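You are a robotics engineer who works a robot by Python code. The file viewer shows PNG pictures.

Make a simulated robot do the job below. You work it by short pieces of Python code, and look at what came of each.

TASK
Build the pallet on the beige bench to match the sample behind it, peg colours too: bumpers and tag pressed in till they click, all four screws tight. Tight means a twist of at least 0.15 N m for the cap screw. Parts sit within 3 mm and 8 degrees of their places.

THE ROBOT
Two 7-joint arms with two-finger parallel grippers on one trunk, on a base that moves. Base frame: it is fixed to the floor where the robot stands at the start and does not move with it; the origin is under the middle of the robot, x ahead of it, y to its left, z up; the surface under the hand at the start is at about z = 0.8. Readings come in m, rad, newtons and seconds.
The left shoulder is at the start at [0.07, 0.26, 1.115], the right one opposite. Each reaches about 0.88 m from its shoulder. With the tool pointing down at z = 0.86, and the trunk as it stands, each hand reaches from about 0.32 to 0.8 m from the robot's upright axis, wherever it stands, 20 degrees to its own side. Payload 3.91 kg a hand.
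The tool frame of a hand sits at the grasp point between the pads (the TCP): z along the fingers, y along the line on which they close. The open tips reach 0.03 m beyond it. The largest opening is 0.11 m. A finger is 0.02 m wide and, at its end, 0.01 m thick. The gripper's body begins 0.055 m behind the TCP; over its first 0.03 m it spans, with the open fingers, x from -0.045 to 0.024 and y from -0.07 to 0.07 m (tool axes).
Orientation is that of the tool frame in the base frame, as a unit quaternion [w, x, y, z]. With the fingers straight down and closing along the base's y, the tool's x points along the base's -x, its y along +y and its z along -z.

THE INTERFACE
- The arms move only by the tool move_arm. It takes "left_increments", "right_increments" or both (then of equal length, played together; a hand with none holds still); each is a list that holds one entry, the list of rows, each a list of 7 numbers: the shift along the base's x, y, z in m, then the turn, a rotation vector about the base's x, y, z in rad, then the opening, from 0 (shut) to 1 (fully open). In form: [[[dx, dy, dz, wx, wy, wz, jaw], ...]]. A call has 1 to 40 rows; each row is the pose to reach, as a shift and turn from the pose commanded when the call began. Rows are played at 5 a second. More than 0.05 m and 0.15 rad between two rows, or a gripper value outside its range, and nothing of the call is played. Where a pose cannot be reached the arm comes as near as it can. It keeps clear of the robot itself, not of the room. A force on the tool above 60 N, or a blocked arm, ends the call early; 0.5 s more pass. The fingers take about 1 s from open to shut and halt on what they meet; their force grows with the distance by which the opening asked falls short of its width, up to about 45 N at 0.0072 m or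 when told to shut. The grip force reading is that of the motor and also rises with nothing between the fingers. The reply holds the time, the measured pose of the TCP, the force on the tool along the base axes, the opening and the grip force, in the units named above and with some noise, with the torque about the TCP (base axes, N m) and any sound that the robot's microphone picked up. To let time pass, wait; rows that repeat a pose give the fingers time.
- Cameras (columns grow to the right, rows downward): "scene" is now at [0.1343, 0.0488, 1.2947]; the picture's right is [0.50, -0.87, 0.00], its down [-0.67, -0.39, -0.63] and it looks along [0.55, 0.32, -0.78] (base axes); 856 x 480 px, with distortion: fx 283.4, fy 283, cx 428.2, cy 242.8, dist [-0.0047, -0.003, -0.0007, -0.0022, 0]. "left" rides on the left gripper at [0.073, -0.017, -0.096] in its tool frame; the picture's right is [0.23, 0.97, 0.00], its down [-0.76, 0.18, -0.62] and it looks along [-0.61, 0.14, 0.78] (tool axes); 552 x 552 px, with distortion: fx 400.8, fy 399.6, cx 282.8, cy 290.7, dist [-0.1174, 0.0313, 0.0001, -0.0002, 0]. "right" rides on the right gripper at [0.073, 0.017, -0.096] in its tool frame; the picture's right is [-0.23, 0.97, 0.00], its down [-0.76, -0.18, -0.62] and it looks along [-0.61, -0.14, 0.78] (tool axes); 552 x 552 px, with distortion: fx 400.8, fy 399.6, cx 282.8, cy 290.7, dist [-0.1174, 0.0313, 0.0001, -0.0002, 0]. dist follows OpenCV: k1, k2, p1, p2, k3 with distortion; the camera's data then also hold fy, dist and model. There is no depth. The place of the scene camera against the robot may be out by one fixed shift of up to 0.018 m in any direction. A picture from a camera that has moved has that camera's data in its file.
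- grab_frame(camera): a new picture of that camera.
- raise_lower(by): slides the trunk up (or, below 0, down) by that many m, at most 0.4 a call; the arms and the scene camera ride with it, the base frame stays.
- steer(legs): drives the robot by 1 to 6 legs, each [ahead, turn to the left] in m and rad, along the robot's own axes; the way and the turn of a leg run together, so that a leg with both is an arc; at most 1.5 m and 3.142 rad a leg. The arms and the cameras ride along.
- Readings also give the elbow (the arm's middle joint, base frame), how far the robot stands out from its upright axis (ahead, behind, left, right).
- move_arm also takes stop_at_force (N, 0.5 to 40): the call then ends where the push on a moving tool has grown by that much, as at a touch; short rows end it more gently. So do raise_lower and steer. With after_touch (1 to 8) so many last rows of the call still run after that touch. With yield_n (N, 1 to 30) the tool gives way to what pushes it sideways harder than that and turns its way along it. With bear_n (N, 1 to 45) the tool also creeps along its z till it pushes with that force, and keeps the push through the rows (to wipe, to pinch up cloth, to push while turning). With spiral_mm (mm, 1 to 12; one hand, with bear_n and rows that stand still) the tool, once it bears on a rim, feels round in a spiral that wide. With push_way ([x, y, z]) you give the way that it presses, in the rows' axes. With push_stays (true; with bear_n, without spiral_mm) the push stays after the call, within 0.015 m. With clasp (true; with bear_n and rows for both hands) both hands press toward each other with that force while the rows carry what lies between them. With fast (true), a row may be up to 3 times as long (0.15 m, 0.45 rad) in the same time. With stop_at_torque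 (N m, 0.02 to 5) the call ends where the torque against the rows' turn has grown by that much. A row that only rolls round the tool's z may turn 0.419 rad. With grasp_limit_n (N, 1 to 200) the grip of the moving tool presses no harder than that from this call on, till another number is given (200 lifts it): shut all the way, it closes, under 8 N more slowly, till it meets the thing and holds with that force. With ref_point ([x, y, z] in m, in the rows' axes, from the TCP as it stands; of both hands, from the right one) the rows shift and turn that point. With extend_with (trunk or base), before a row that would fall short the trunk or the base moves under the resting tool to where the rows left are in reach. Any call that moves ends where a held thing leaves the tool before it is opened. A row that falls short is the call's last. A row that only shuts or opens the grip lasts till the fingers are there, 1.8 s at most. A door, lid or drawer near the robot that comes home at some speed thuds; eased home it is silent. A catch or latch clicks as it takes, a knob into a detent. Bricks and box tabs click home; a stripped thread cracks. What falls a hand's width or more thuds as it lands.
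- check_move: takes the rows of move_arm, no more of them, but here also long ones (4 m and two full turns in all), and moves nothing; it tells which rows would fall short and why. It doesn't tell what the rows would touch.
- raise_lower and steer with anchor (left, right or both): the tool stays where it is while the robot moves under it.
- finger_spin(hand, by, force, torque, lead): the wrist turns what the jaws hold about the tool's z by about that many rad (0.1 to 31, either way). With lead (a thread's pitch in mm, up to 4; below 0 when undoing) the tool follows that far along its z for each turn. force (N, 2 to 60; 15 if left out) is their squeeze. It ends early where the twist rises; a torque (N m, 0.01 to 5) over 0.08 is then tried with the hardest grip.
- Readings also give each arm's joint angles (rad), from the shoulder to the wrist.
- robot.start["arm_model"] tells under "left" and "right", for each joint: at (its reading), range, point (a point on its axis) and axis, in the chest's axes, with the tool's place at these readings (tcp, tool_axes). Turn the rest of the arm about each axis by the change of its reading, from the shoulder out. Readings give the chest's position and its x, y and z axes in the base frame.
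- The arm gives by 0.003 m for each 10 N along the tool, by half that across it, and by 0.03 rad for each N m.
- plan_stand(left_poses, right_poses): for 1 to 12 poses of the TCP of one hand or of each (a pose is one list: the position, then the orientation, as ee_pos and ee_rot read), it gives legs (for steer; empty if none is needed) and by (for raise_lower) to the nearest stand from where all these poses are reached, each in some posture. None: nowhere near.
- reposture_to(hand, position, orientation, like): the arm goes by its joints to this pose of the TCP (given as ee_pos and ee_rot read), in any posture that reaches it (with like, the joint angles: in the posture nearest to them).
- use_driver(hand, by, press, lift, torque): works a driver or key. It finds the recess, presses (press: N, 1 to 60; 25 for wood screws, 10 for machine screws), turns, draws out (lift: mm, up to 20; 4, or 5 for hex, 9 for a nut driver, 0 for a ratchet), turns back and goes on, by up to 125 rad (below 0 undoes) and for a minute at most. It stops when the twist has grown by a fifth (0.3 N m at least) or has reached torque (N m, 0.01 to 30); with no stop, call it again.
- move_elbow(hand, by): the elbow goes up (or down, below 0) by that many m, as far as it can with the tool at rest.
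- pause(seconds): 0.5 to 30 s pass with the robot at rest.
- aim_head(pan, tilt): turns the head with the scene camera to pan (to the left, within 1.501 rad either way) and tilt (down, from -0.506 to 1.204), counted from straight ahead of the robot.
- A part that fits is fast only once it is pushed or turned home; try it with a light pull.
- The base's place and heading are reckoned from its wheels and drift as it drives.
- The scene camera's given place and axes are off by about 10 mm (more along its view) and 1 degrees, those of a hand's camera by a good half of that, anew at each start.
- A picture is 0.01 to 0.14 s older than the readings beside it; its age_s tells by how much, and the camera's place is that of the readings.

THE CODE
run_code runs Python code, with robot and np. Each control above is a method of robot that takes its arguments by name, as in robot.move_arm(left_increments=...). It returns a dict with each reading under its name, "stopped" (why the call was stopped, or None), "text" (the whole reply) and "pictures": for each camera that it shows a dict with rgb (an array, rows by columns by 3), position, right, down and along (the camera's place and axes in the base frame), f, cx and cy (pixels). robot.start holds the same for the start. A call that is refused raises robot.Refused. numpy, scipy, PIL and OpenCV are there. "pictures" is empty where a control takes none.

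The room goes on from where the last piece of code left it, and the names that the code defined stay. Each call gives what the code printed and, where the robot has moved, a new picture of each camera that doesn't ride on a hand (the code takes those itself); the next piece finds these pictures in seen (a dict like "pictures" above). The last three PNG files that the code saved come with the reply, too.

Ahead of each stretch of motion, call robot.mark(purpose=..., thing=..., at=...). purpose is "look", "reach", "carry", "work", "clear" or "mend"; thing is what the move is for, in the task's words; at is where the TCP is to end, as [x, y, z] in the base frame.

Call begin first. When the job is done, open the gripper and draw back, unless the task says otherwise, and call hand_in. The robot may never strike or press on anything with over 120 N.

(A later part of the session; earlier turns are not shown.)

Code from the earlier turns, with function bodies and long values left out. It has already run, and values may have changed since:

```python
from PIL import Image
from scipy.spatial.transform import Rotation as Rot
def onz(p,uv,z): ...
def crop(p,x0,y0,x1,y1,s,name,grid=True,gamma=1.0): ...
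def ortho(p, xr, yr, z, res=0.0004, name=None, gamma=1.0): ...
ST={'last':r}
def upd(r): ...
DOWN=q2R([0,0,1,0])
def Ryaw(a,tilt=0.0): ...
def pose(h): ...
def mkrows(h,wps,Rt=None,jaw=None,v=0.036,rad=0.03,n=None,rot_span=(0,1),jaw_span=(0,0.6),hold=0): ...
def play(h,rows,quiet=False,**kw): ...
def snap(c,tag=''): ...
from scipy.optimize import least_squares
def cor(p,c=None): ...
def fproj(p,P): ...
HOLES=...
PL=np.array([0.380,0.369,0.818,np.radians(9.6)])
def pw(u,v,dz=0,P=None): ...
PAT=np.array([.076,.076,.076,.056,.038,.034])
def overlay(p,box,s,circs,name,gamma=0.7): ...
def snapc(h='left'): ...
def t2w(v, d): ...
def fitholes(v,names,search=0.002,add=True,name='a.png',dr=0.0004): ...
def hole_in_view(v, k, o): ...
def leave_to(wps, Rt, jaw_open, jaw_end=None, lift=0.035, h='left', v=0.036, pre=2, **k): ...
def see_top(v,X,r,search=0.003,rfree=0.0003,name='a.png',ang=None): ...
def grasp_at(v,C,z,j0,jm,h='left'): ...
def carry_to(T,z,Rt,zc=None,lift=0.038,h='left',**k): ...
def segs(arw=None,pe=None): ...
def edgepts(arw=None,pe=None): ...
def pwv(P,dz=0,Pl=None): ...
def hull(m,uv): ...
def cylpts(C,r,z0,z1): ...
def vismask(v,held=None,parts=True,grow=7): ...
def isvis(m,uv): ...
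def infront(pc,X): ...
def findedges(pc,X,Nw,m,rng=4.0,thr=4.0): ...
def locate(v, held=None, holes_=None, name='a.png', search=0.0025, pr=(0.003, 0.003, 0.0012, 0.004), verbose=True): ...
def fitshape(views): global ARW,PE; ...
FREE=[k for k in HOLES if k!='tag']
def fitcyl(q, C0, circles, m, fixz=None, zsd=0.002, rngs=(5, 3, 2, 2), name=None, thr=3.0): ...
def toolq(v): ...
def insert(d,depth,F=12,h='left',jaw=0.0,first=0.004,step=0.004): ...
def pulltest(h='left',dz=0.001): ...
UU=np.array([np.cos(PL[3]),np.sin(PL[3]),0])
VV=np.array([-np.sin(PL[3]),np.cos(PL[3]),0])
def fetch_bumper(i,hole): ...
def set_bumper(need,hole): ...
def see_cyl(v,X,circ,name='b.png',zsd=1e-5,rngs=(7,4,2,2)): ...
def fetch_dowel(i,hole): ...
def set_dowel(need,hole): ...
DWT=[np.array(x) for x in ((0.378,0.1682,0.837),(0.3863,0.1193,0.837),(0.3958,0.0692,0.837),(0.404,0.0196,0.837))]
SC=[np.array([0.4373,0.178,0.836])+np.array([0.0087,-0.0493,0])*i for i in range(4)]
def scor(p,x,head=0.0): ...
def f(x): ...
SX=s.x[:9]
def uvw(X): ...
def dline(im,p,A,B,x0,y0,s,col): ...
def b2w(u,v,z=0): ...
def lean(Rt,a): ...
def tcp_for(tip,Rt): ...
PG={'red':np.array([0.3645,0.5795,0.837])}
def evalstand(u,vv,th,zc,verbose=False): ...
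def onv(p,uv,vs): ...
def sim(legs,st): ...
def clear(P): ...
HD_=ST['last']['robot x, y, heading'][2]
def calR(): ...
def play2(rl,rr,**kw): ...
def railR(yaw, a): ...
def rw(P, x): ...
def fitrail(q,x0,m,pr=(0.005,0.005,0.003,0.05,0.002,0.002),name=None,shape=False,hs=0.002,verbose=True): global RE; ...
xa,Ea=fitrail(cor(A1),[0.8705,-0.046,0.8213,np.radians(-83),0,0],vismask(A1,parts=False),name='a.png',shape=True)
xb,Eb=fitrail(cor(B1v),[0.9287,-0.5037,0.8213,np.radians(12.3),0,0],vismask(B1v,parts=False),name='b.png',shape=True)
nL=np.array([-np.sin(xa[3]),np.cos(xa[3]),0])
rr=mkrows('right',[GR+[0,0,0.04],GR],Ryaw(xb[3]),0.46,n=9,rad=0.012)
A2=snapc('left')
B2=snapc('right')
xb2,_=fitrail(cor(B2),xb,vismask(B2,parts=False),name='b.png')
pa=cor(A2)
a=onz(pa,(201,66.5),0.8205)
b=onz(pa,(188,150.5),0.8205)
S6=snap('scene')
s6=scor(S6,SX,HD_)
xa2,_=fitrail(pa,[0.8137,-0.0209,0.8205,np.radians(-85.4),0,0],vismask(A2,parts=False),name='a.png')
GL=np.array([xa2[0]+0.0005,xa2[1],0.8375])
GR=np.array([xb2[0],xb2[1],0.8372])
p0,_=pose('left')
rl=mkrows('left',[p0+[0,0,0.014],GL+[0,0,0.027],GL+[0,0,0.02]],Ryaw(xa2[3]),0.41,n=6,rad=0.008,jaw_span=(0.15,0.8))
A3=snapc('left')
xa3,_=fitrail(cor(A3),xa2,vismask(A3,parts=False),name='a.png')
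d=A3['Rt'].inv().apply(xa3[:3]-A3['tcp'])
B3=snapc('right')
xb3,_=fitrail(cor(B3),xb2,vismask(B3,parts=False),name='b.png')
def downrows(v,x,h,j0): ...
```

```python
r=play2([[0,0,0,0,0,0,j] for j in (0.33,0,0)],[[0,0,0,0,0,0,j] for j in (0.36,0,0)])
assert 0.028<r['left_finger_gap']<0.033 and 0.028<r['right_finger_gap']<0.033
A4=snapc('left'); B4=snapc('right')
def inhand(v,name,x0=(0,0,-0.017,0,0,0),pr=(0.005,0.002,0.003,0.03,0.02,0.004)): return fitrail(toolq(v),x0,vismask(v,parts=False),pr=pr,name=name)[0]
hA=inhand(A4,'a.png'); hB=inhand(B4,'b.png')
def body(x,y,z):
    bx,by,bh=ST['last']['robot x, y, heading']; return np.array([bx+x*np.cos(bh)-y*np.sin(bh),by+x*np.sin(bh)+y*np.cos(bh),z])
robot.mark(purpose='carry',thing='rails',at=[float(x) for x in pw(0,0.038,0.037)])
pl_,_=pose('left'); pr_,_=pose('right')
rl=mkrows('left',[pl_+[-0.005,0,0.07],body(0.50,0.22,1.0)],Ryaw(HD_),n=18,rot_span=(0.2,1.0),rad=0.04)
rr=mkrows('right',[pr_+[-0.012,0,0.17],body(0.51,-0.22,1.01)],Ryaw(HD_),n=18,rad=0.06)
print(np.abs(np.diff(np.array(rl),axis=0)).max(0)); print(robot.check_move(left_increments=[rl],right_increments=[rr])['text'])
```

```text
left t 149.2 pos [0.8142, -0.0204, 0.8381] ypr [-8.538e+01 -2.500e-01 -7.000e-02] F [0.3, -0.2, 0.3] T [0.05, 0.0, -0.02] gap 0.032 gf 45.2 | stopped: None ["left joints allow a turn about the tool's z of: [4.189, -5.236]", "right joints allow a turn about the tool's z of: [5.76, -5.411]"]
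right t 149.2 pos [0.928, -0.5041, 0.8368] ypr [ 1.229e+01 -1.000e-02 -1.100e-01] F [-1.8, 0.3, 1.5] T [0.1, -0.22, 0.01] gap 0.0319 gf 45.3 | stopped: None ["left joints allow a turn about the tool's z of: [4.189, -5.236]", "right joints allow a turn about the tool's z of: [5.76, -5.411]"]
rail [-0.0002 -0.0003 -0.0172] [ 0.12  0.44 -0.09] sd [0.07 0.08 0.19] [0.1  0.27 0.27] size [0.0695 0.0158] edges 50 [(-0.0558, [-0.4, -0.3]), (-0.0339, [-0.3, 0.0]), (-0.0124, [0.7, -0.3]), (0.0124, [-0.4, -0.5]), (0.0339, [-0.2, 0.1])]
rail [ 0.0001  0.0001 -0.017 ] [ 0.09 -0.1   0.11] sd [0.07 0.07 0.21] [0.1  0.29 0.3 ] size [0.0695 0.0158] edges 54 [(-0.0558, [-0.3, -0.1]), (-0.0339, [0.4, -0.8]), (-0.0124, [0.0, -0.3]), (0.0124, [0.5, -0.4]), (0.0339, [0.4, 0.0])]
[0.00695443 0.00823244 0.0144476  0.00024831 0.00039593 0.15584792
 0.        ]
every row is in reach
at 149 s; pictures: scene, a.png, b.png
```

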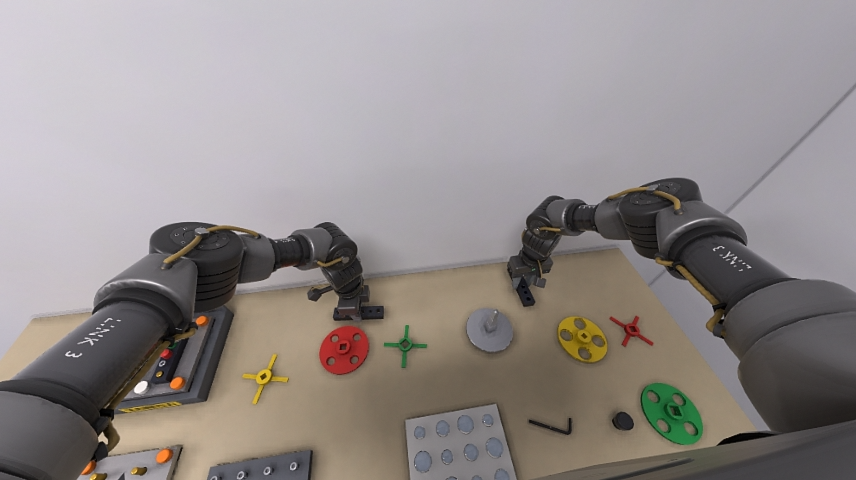

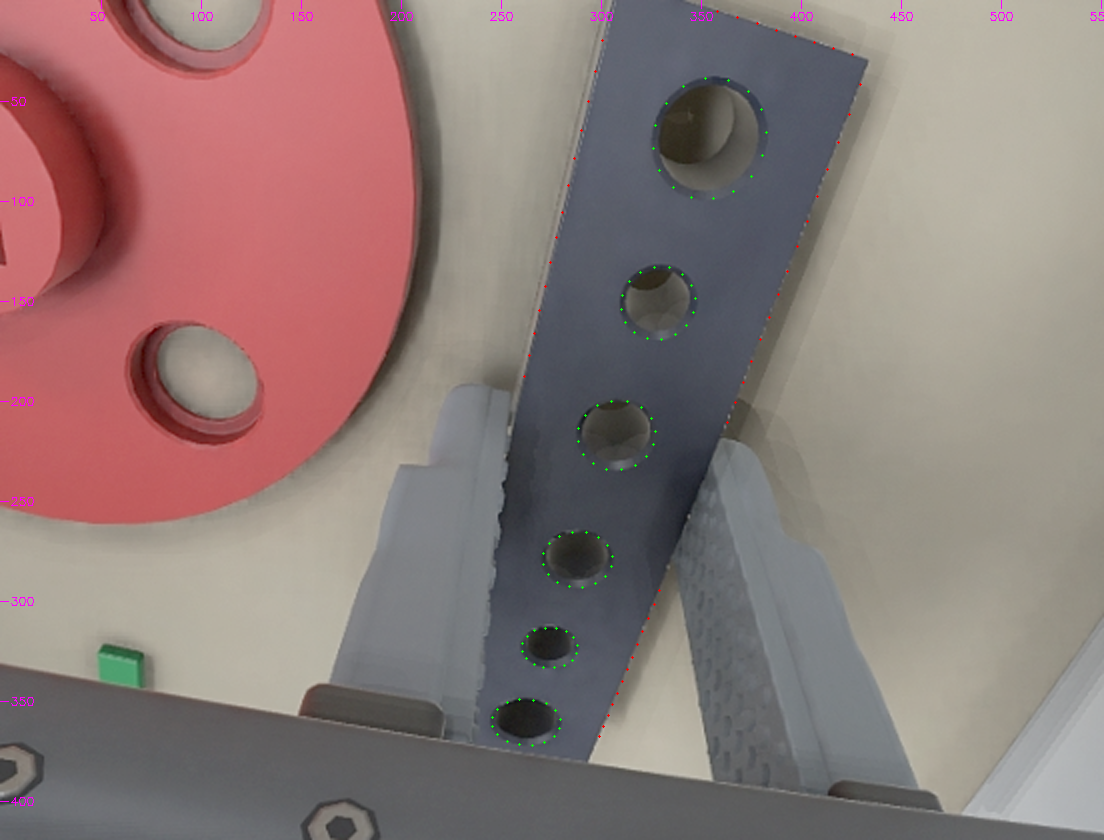

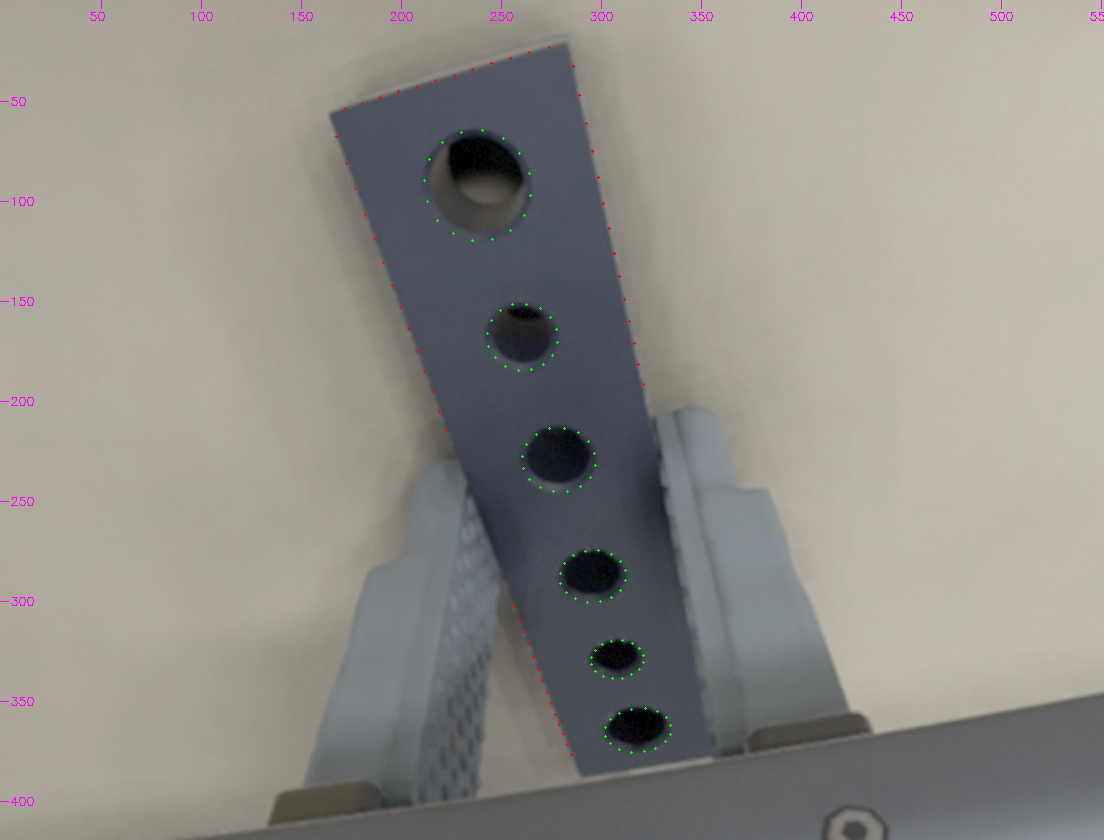

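```python
rl=mkrows('left',[pl_+[-0.005,0,0.07],body(0.50,0.22,1.0)],Ryaw(HD_),n=20,rot_span=(0.2,1.0),rad=0.04)
rr=mkrows('right',[pr_+[-0.012,0,0.17],body(0.51,-0.22,1.01)],Ryaw(HD_),n=20,rad=0.06)
r=play2(rl,rr); print(r['left_joint angles'],r['right_joint angles'],r['stands out'])
robot.mark(purpose='look',thing='the way back to the pallet',at=[float(x) for x in pose('left')[0]])
r=upd(robot.aim_head(pan=1.45,tilt=0.7))
```

```text
left t 153.8 pos [0.7467, 0.0548, 0.9996] ypr [11.02 -0.34  0.03] F [0.4, -0.8, -1.4] T [-0.02, -0.01, 0.01] gap 0.032 gf 45.6 | stopped: None ["left joints allow a turn about the tool's z of: [5.934, -0.175]", "right joints allow a turn about the tool's z of: [0.175, -5.934]"]
right t 153.8 pos [0.8423, -0.3751, 1.0114] ypr [11.36 -0.1   0.13] F [0.1, -1.2, -2.3] T [-0.03, 0.01, 0.01] gap 0.0319 gf 44.7 | stopped: None ["left joints allow a turn about the tool's z of: [5.934, -0.175]", "right joints allow a turn about the tool's z of: [0.175, -5.934]"]
[1.501, 0.524, -1.852, 1.758, -1.269, -0.124, 2.793] [1.585, 0.497, -1.955, 1.737, -1.194, -0.051, 2.796] [0.568, 0.284, 0.497, 0.491]
at 156 s; pictures: scene
```

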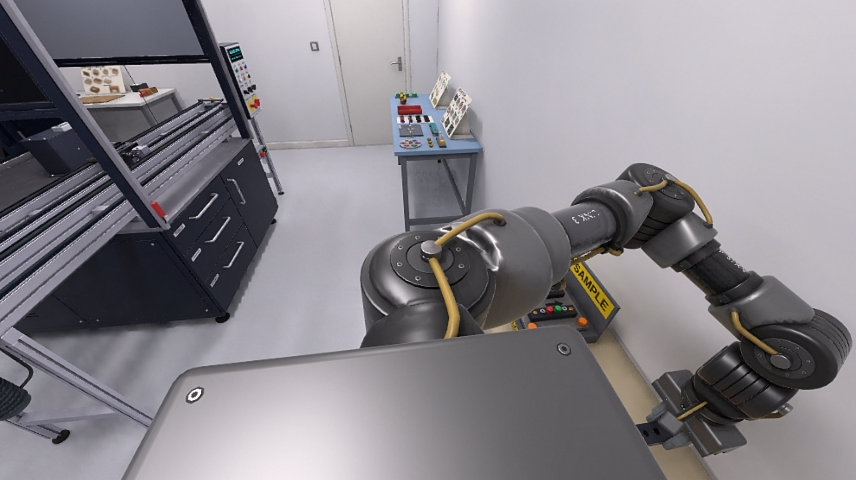

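```python
S7=snap('scene'); s7=scor(S7,SX,HD_); Image.fromarray(S7['rgb']).resize((856*2,960),Image.LANCZOS).save('s.png')
for nm_,uv in (('cab foot',(222,320)),('cab far foot',(275,222)),('leg by chest',(150,424)),('chair',(60,437)),('post foot',(281,193))): print(nm_,uvw(onz(s7,uv,0.0)))
for z in (0.8,0.9,1.0): print(z,[uvw(onz(s7,uv,z)) for uv in ((0,320),(130,215),(235,125),(165,222))])
```

```text
cab foot [-0.9    1.022  0.   ]
cab far foot [-0.879  2.104  0.   ]
leg by chest [-0.992  0.427  0.   ]
chair [-1.39   0.408  0.   ]
post foot [-0.972  2.65   0.   ]
0.8 [array([-1.005,  0.472,  0.8  ]), array([-0.98 ,  1.064,  0.8  ]), array([-1.008,  2.378,  0.8  ]), array([-0.78 ,  0.985,  0.8  ])]
0.9 [array([-0.835,  0.384,  0.9  ]), array([-0.814,  0.9  ,  0.9  ]), array([-0.839,  2.043,  0.9  ]), array([-0.64 ,  0.831,  0.9  ])]
1.0 [array([-0.666,  0.297,  1.   ]), array([-0.648,  0.735,  1.   ]), array([-0.669,  1.708,  1.   ]), array([-0.5  ,  0.677,  1.   ])]
at 156 s; pictures: s.png
```

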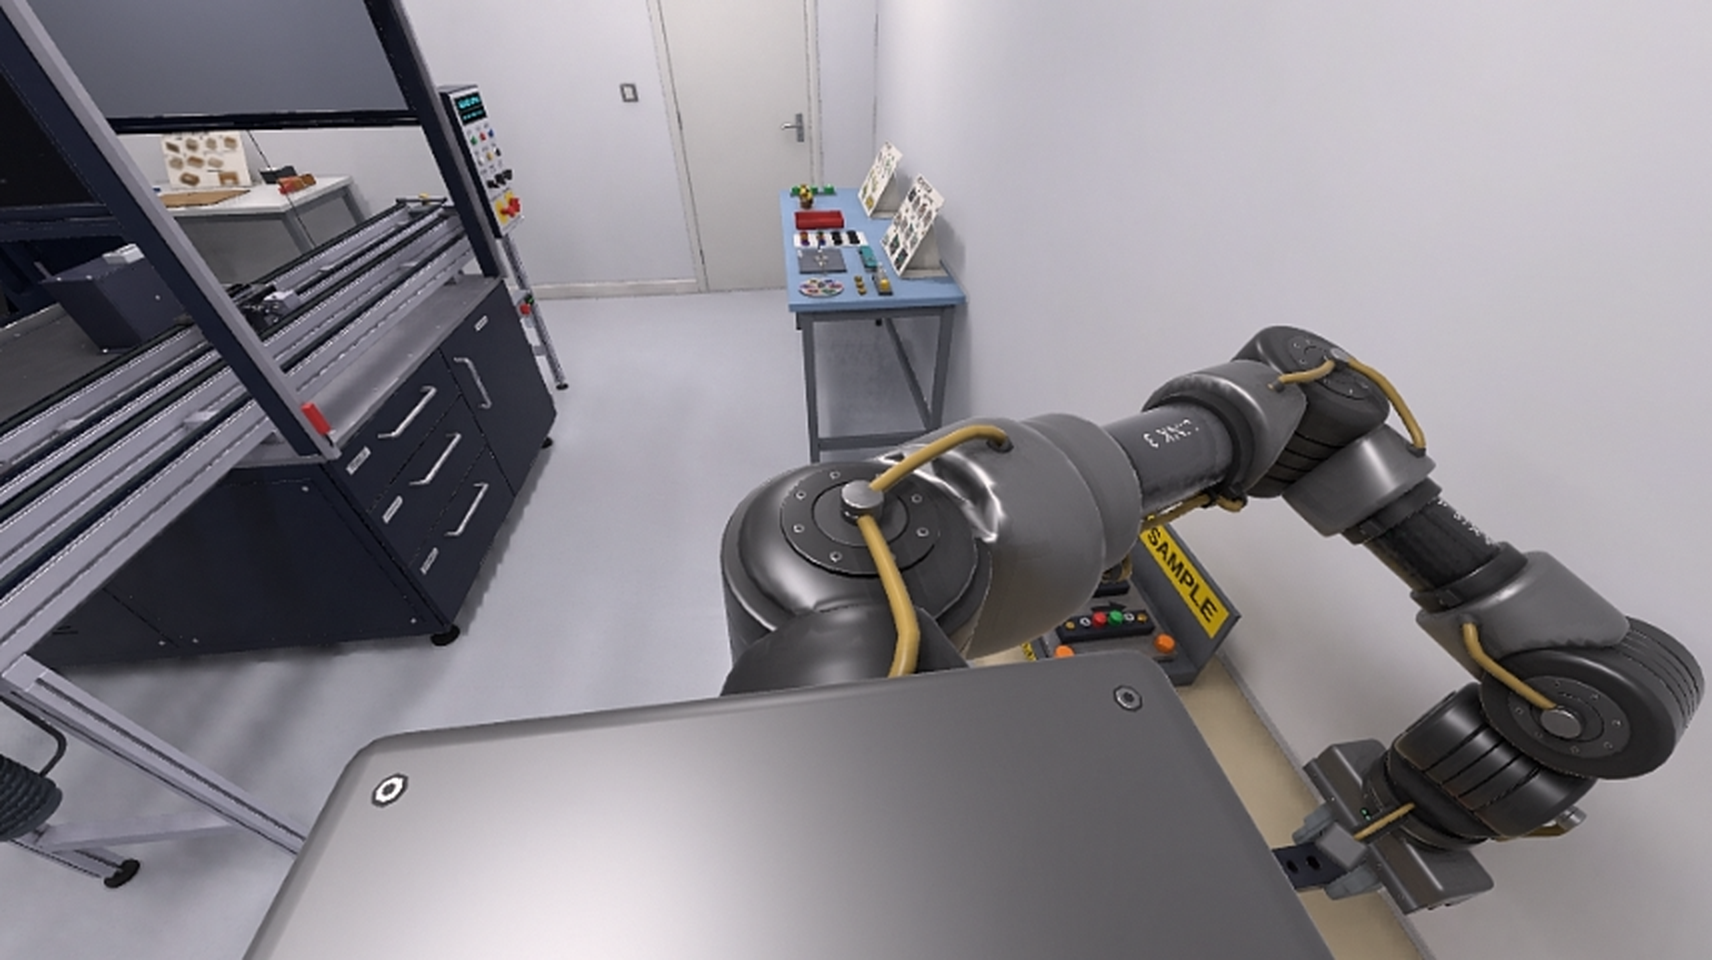

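```python
bx,by,bh=ST['last']['robot x, y, heading']; st=[np.array([bx,by,0])@UU-0.002,np.array([bx,by,0])@VV-0.008,0.0]; print(st)
def mk(x): return [[-0.09*x[0],-x[0]],[-x[1],0],[0,x[0]]]
s=least_squares(lambda x:sim(mk(x),st)[-1,:2]-[-0.05,0.275],[1.1,0.6]); legs=[[float(a),float(b)] for a,b in mk(s.x)]; print(legs); clear(sim(legs,st))
```

```text
[np.float64(0.245740861916086), np.float64(-0.3144005309020773), 0.0]
[[-0.10726519638831364, -1.1918355154257072], [-0.5733756386650488, 0.0], [0.0, 1.1918355154257072]]
end [-0.05   0.275] 0.0 clear of rack, bench, wall [0.119 0.061 0.06 ]
at 156 s; pictures: none, as the robot has not moved
```

```python
robot.mark(purpose='carry',thing='rails',at=[float(x) for x in pw(0,0.038,0.037)])
r=upd(robot.steer(legs=legs)); print(r['text'])
r=upd(robot.aim_head(pan=0.0,tilt=1.0))
S8=snap('scene'); Image.fromarray(S8['rgb']).resize((856*2,960),Image.LANCZOS).save('s.png')
A5=snapc('left'); B5=snapc('right'); crop(A5,0,0,552,552,2,'l.png',gamma=0.7); crop(B5,0,0,552,552,2,'r.png',gamma=0.7)
```

```text
time: 165.4
left_ee_pos: [0.3447, 0.5589, 0.9997]
left_ee_rot: [0.002, -0.095, 0.995, 0.0]
left_contact_force: [0.3, 0.2, -2.2]
left_torque: [0.0, 0.02, 0.0]
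left_finger_gap: 0.032
left_finger_force: 44.9
left_joint angles: [1.499, 0.525, -1.848, 1.758, -1.272, -0.122, 2.791]
left_elbow: [0.2177, 0.7435, 1.3395]
right_ee_pos: [0.4406, 0.1313, 1.0107]
right_ee_rot: [0.0, -0.097, 0.995, 0.0]
right_contact_force: [0.7, 0.0, -1.5]
right_torque: [0.0, -0.01, -0.05]
right_finger_gap: 0.0319
right_finger_force: 44.8
right_joint angles: [1.581, 0.497, -1.951, 1.735, -1.197, -0.051, 2.794]
right_elbow: [0.3837, -0.0807, 1.3629]
trunk travel left (down, up): [-0.882, 0.058]
robot x, y, heading: [-0.1067, 0.2465, 0.194]
stands out: [0.568, 0.284, 0.498, 0.49]
chest position: [-0.1032, 0.2471, 1.372]
chest axes: [[0.9814, 0.192, -0.0006], [-0.192, 0.9814, -0.0006], [0.0004, 0.0007, 1.0]]
head pan, tilt: [1.449, 0.7]
at 167 s; pictures: scene, s.png, l.png, r.png
```

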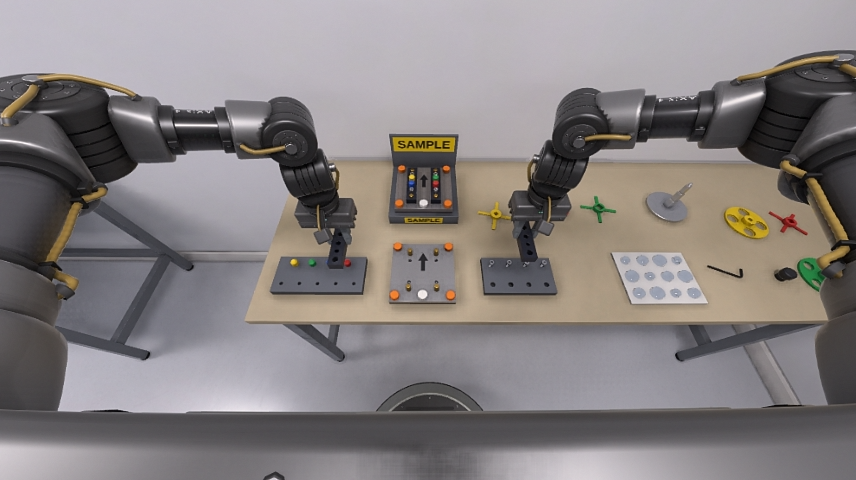

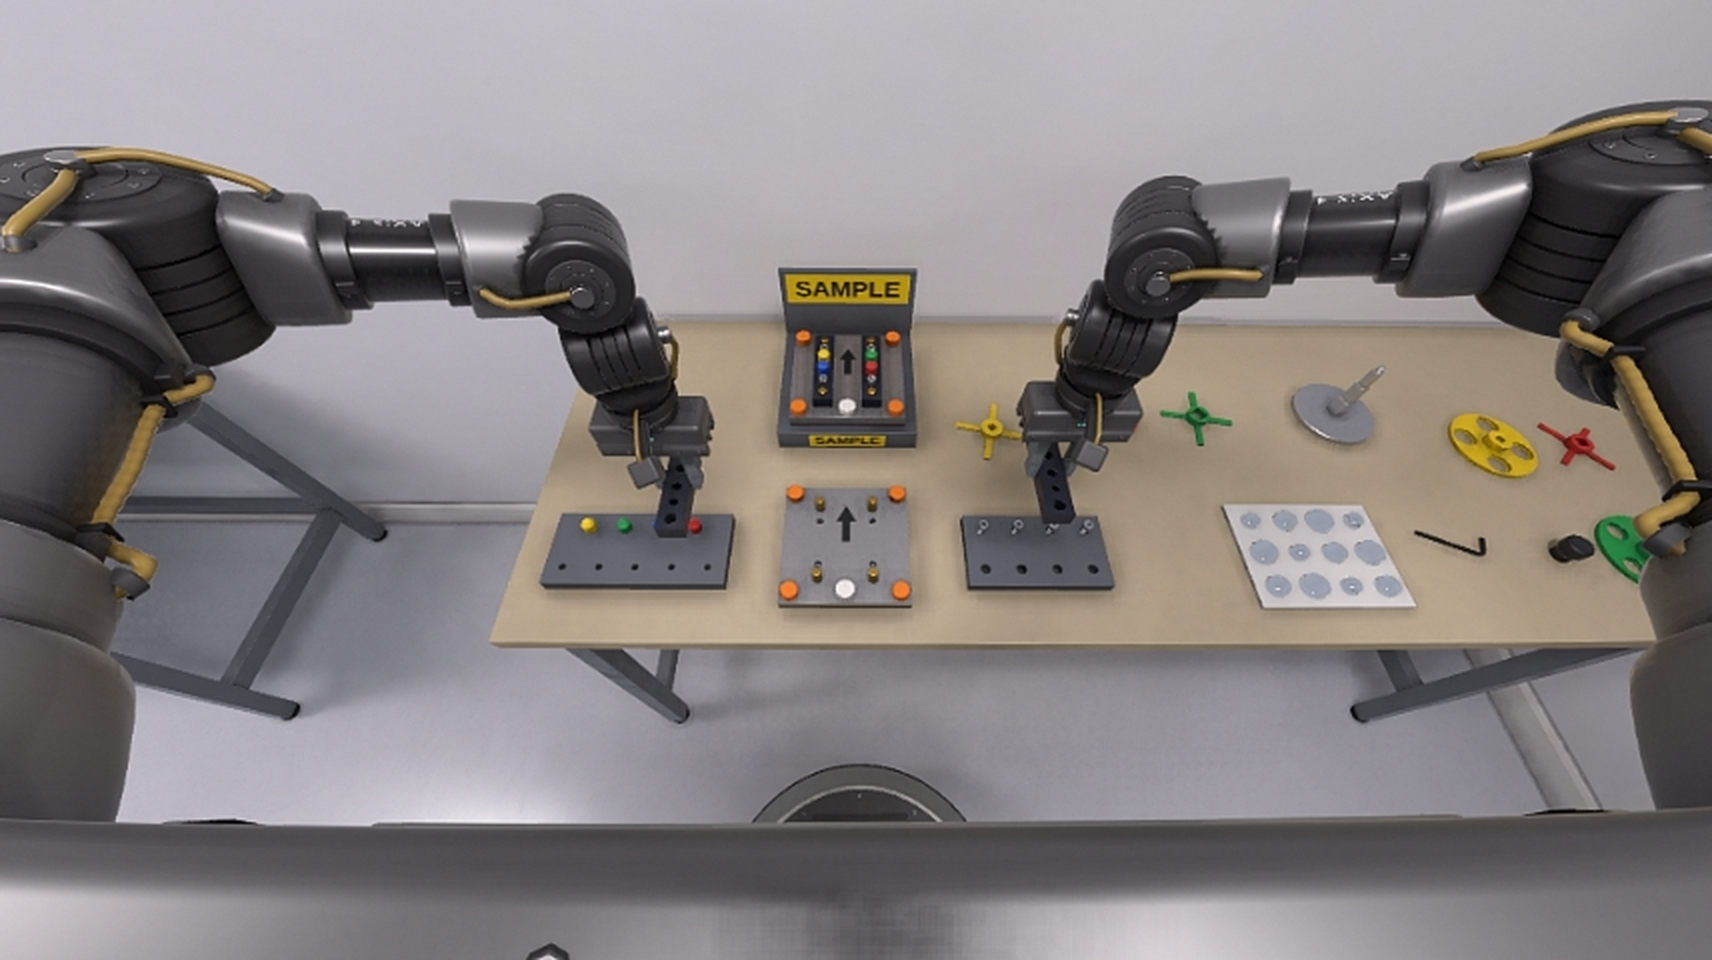

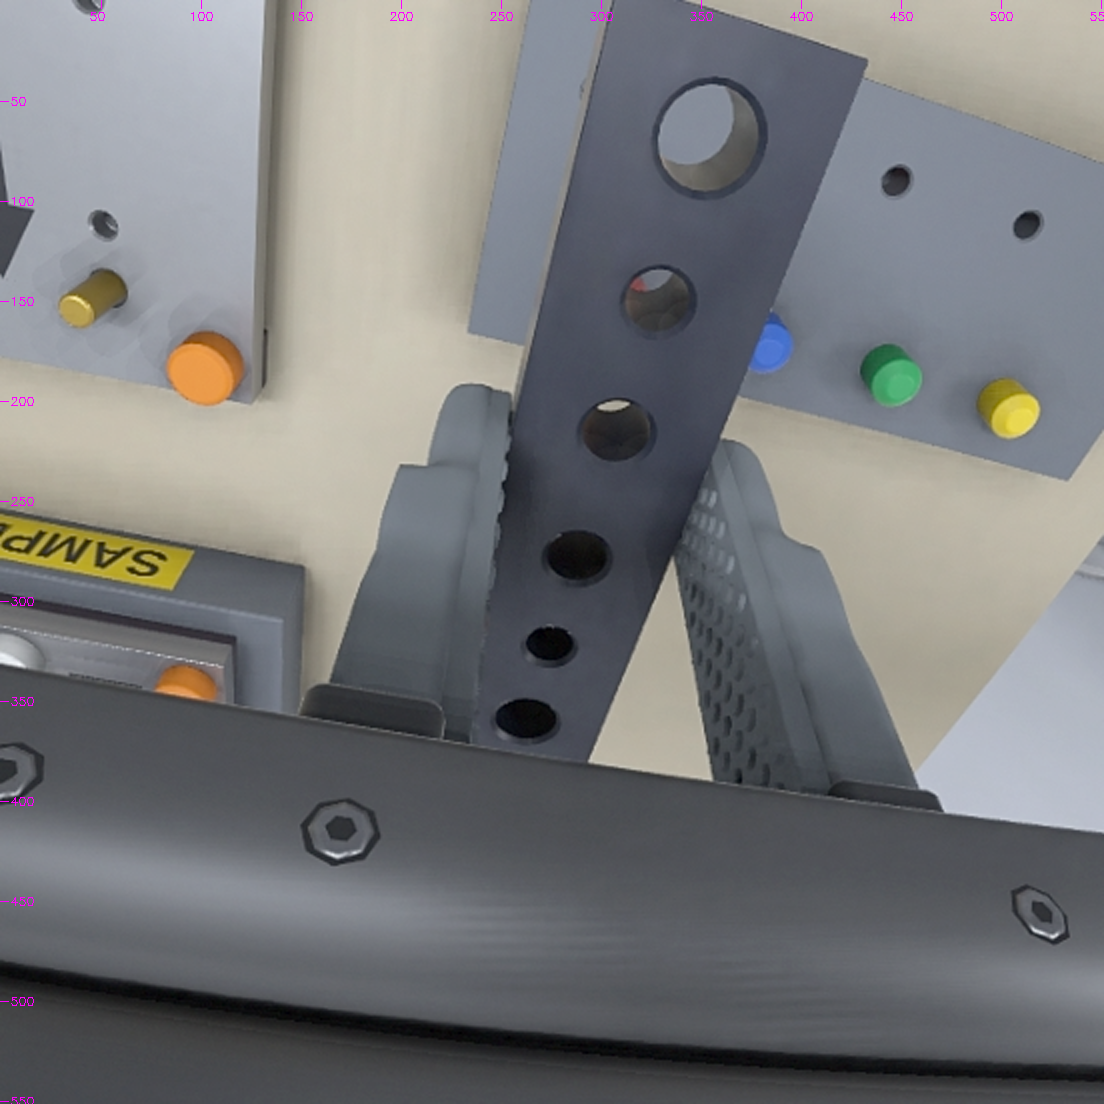

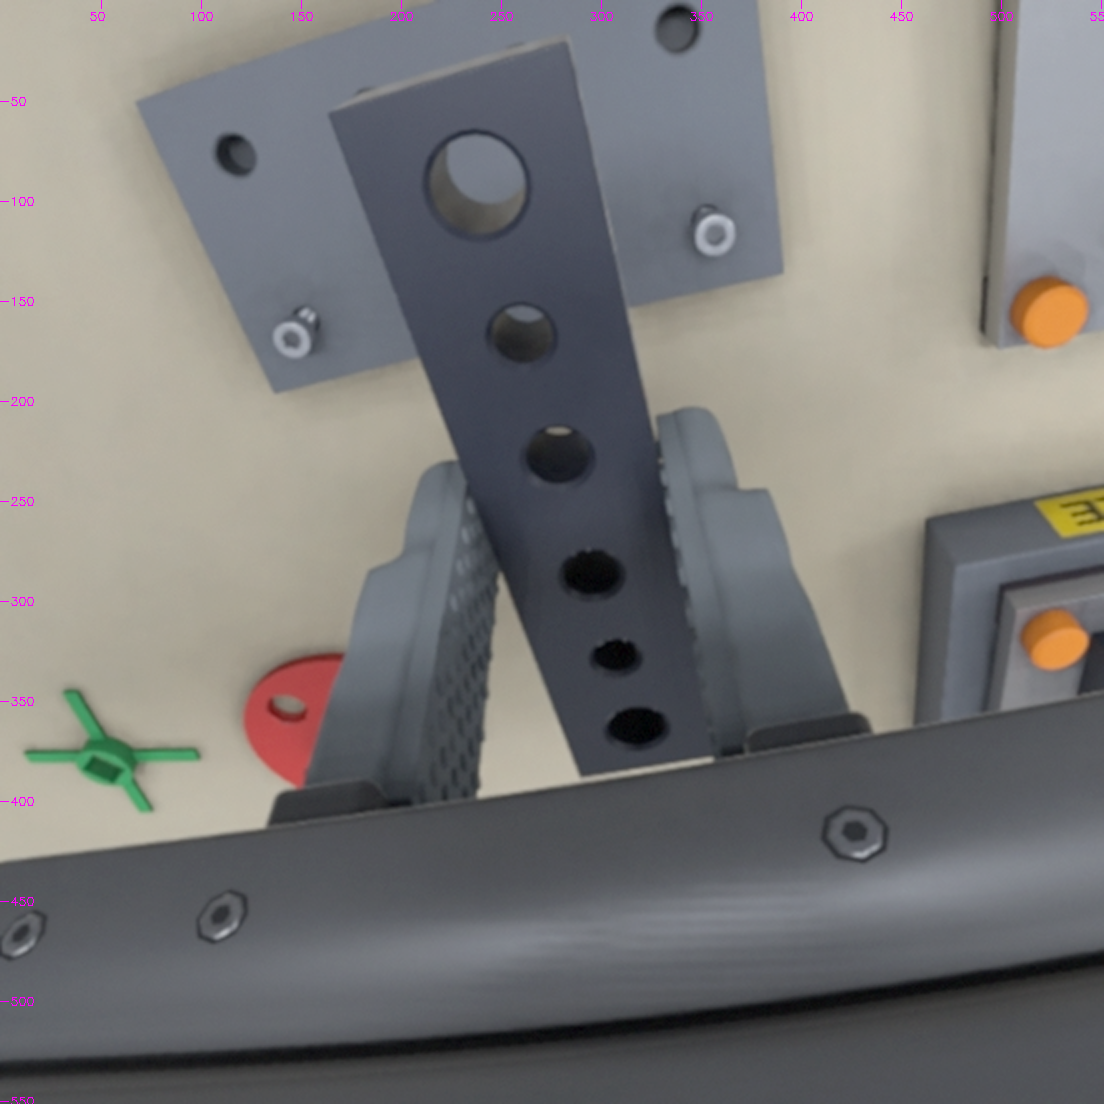

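```python
PL0=PL.copy()
ob=[(A5,pw(*HOLES['sFL'][:2]),(51.5,111.5)),(A5,pw(*HOLES['bFL'][:2],0.012),(102,185.5)),(A5,pw(*HOLES['dFL'][:2],0.022),(37,154)),(B5,SC[0],(357,116.5)),(B5,SC[3],(146,169)),(B5,DWT[0]*[1,1,0]+[0,0,0.8185],(338,14)),(B5,DWT[3]*[1,1,0]+[0,0,0.8185],(117.5,76.5)),(B5,pw(*HOLES['bFR'][:2],0.012),(525,157))]
def T2(X,t): return Rot.from_rotvec([0,0,t[2]]).apply(np.array(X)-PL0[:3])+PL0[:3]+[t[0],t[1],0]
s=least_squares(lambda t:np.ravel([fproj(cor(p),T2(X,t))-uv for p,X,uv in ob]),[0,0,0],x_scale=1e-3); tt=s.x; print(np.round(tt[:2]*1e3,1),np.degrees(tt[2]),np.round(s.fun,1))
PL=np.r_[T2(PL0[:3],tt),PL0[3]+tt[2]]; SC=[T2(X,tt) for X in SC]; PG={k:T2(X,tt) for k,X in PG.items()}
BY=PL[3]; UU=np.array([np.cos(BY),np.sin(BY),0]); VV=np.array([-np.sin(BY),np.cos(BY),0]); print(PL)
hA=inhand(A5,'b.png',hA); hB=inhand(B5,'c.png',hB)
def railhull(hx): return [rw([(a*0.0705,b*0.0168,c) for a in(-1,1) for b in(-1,1) for c in(0,-0.021)],hx)*[-1,1,-1]]
T=pw(0,PAT[4]); ZH=PL[2]+0.022+0.007+0.037
robot.mark(purpose='carry',thing='left rail',at=[float(T[0]),float(T[1]),0.856])
rl=mkrows('left',[(T[0],T[1],ZH+0.035),(T[0],T[1],ZH)],Ryaw(BY),rad=0.025); print(robot.check_move(left_increments=[rl])['text'])
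r=play('left',rl); print(r['left_joint angles'])
v=snapc(); Pl=locate(v,railhull(hA),FREE,search=0.004); hA=inhand(v,'b.png',hA)
```

```text
[-2.9 -0.9] 0.6843609837193807 [-1.7 -0.3 -3.5  0.4  0.2 -0.5  0.5  0.3 -0.2 -0.   2.4 -0.4 -1.2  0.6
  3.6  0.8]
[0.38017078 0.36549779 0.81915892 0.18925292]
rail [-0.0002 -0.0003 -0.0172] [ 0.07  0.39 -0.16] sd [0.07 0.07 0.19] [0.1  0.33 0.26] size [0.0695 0.0158] edges 50 [(-0.0558, [-0.2, -0.6]), (-0.0339, [-1.2, -0.9]), (-0.0124, [-0.5, 0.9]), (0.0124, [-0.2, -0.1]), (0.0339, [-0.1, -0.2])]
rail [-0.      0.0002 -0.0169] [0.08 0.05 0.18] sd [0.08 0.07 0.19] [0.09 0.29 0.26] size [0.0695 0.0158] edges 54 [(-0.0558, [-0.1, -0.4]), (-0.0339, [-0.2, -1.5]), (-0.0124, [0.1, 0.0]), (0.0124, [0.4, -0.2]), (0.0339, [0.5, -0.1])]
every row is in reach
left t 169.8 pos [0.3738, 0.4018, 0.8857] ypr [10.91 -0.23  0.02] F [-0.4, 0.2, -2.0] T [-0.01, 0.01, 0.02] gap 0.032 gf 44.7 | stopped: None ["left joints allow a turn about the tool's z of: [6.109, -0.349]"]
[1.274, 0.084, -1.902, 1.316, -1.152, -0.202, 2.806]
plate-PL mm [0.93 0.81 0.72] deg 0.02 sd [0.12 0.07 0.23] edges 68 [('sNR', [-0.0, -0.1]), ('sFR', [-0.0, -0.2])]
rail [-0.0002 -0.0003 -0.0172] [ 0.11  0.45 -0.2 ] sd [0.07 0.06 0.18] [0.09 0.31 0.24] size [0.0695 0.0158] edges 50 [(-0.0558, [-0.1, -0.6]), (-0.0339, [-1.1, -1.0]), (-0.0124, [-0.4, 0.7]), (0.0124, [-0.2, -0.0]), (0.0339, [0.0, -0.2])]
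at 170 s; pictures: scene, c.png, a.png, b.png
```

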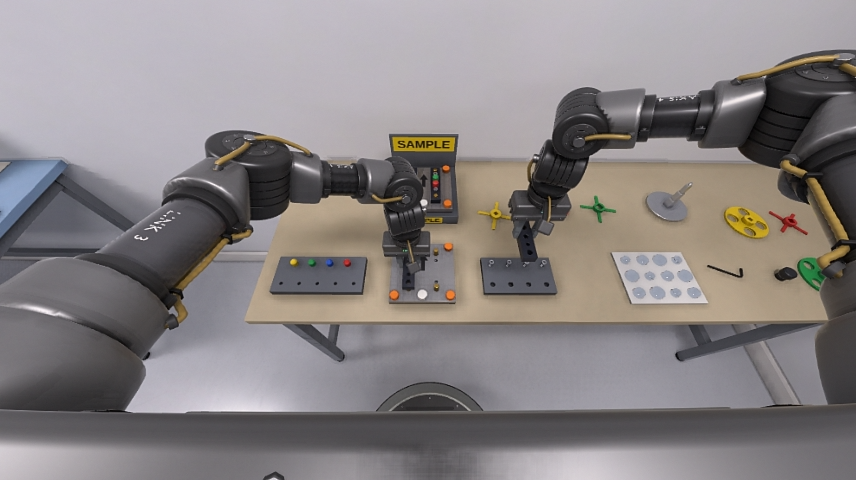

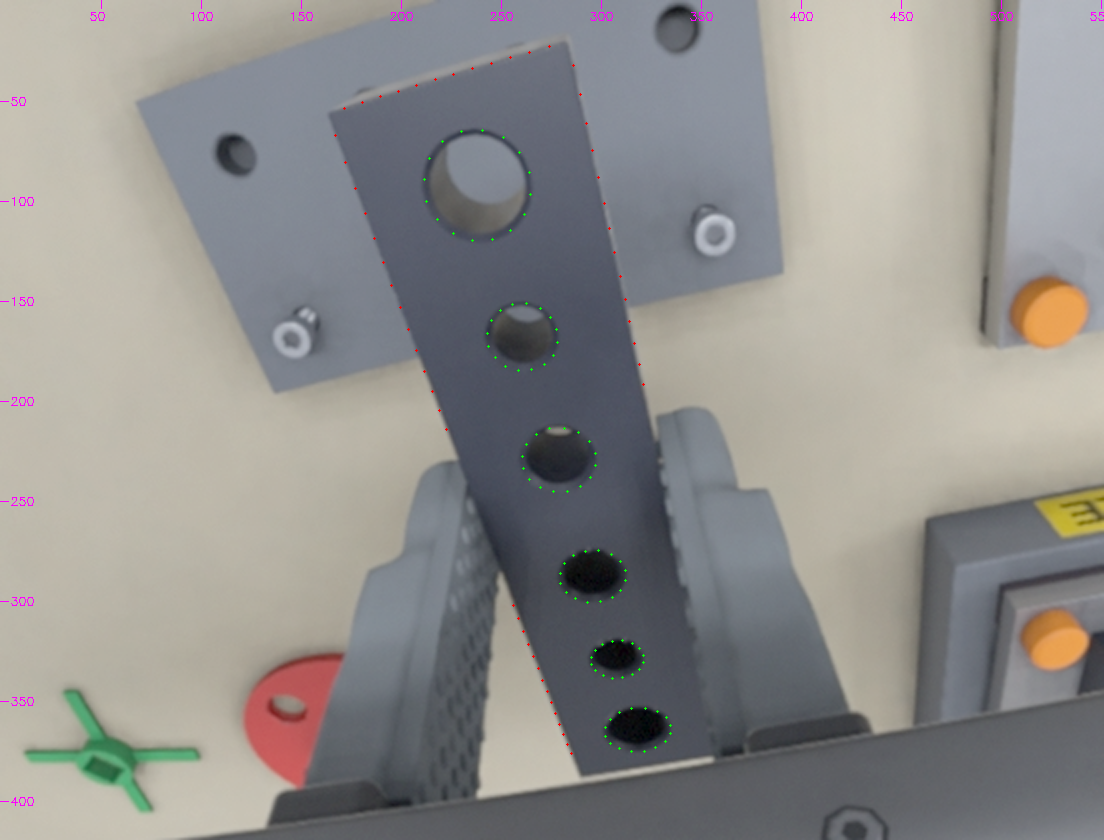

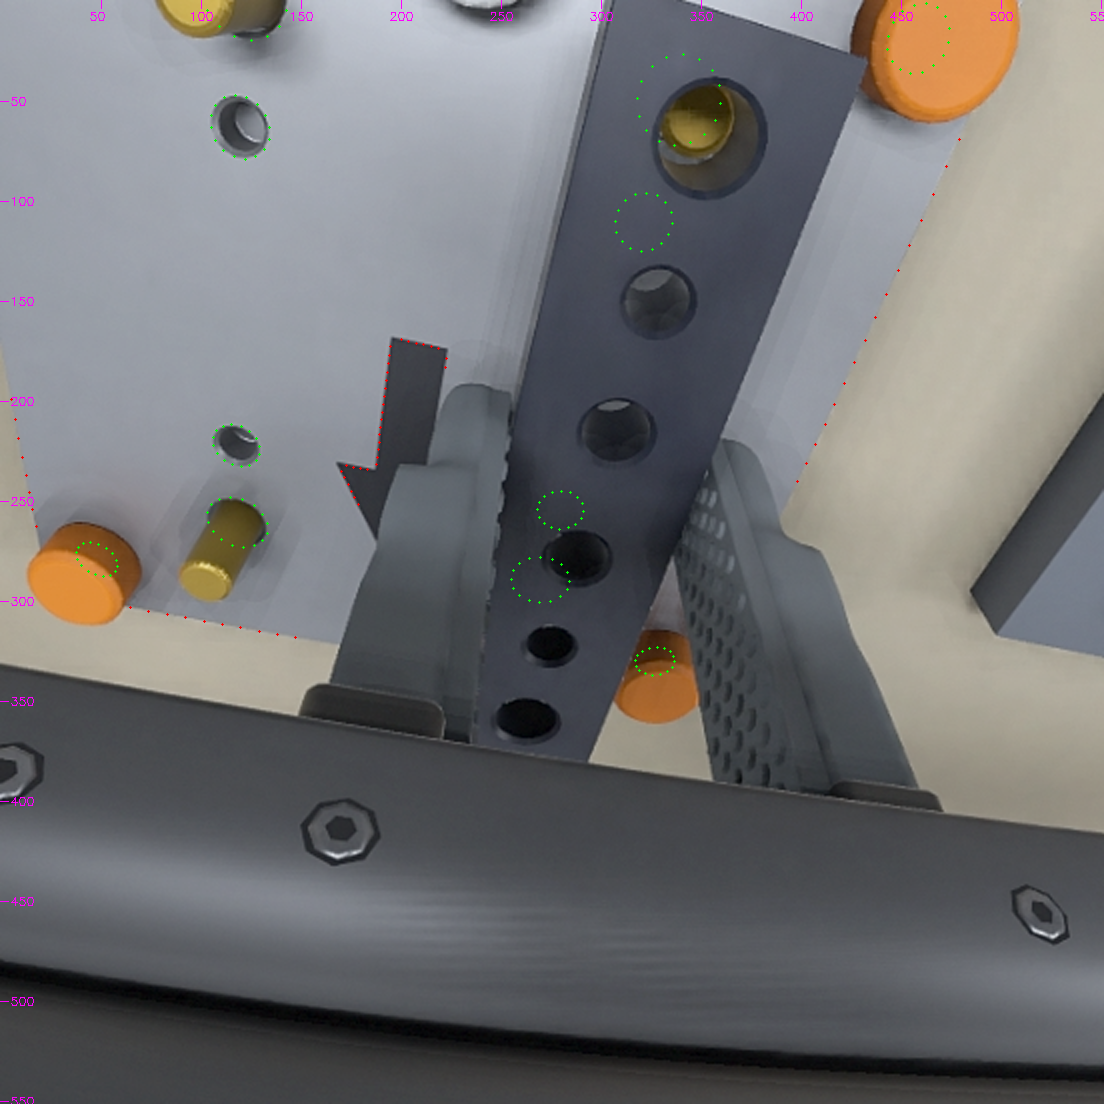

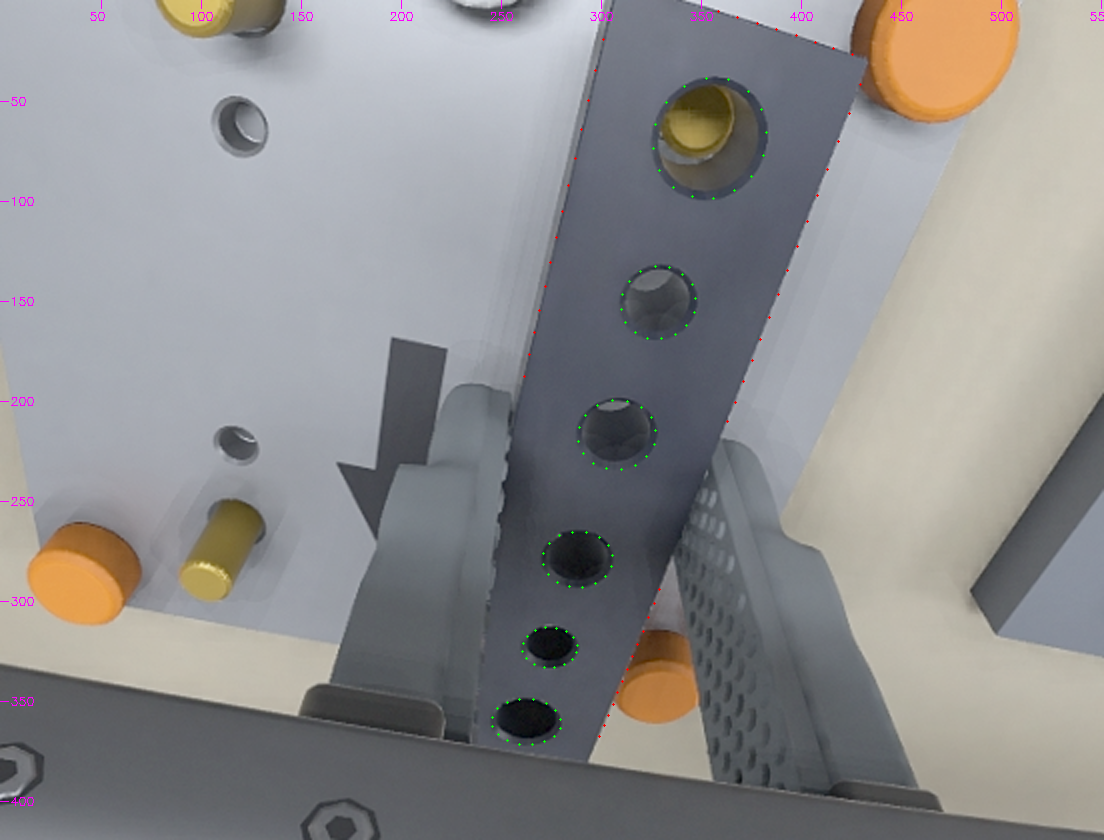

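```python
def railneed(v,hx,Pl,side):
    Cb=rw([(0,0,-0.02)],hx)[0]; W=v['tcp']+t2w(v,Cb); ax=t2w(v,rw([(1,0,0)],hx)[0]-hx[:3])
    d=pw(0,side*PAT[4],0,Pl)-W; dy=Pl[3]-np.arctan2(ax[1],ax[0]); print('need',np.round(d*1e3,2),'yaw',np.degrees(dy),'slope',np.degrees(ax[2])); return d,dy
d,dy=railneed(v,hA,Pl,1)
def lower(h,d,dy,depth,F=8):
    zs=[0.003]
    while zs[-1]<depth-1e-6: zs.append(min(depth,zs[-1]+0.004))
    return play(h,[[float(d[0]),float(d[1]),-float(z),0,0,float(dy),0] for z in zs],stop_at_force=F)
r=lower('left',d,dy,-d[2]+0.004)
v2=snapc(); Pl2=locate(v2,railhull(hA),FREE); hA2=inhand(v2,'b.png',hA); railneed(v2,hA2,Pl2,1)
```

```text
need [  0.33   2.13 -28.63] yaw -0.15357863216210962 slope -0.22263731662940536
left t 172.3 pos [0.3731, 0.4041, 0.8575] ypr [10.91 -0.23  0.02] F [-0.8, 0.4, -2.2] T [0.01, -0.02, -0.01] gap 0.032 gf 45.0 | stopped: stopped in row 9 (left hand): the force on the tool changed by as much as was asked; the commanded pose now lies on the row's line, as far along as the tool got ["left joints allow a turn about the tool's z of: [6.109, -0.524]", "stopped in row 9 (left hand): the force on the tool changed by as much as was asked; the commanded pose now lies on the row's line, as far along as the tool got"]
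plate-PL mm [-0.35  0.73  0.49] deg -0.04 sd [0.11 0.07 0.2 ] edges 47 [('sNR', [-0.1, -0.0]), ('sFR', [0.0, -0.3])]
rail [-0.0002 -0.0003 -0.0172] [ 0.12  0.43 -0.24] sd [0.07 0.06 0.18] [0.1  0.3  0.23] size [0.0695 0.0158] edges 48 [(-0.0558, [-0.1, -0.6]), (-0.0339, [-0.2, -0.2]), (-0.0124, [-0.3, 0.6]), (0.0124, [-0.1, -0.0]), (0.0339, [-0.1, -0.2])]
need [-0.22 -0.21 -0.63] yaw -0.22780444276318673 slope -0.19939364633954135
at 172 s; pictures: scene, a.png, b.png
```

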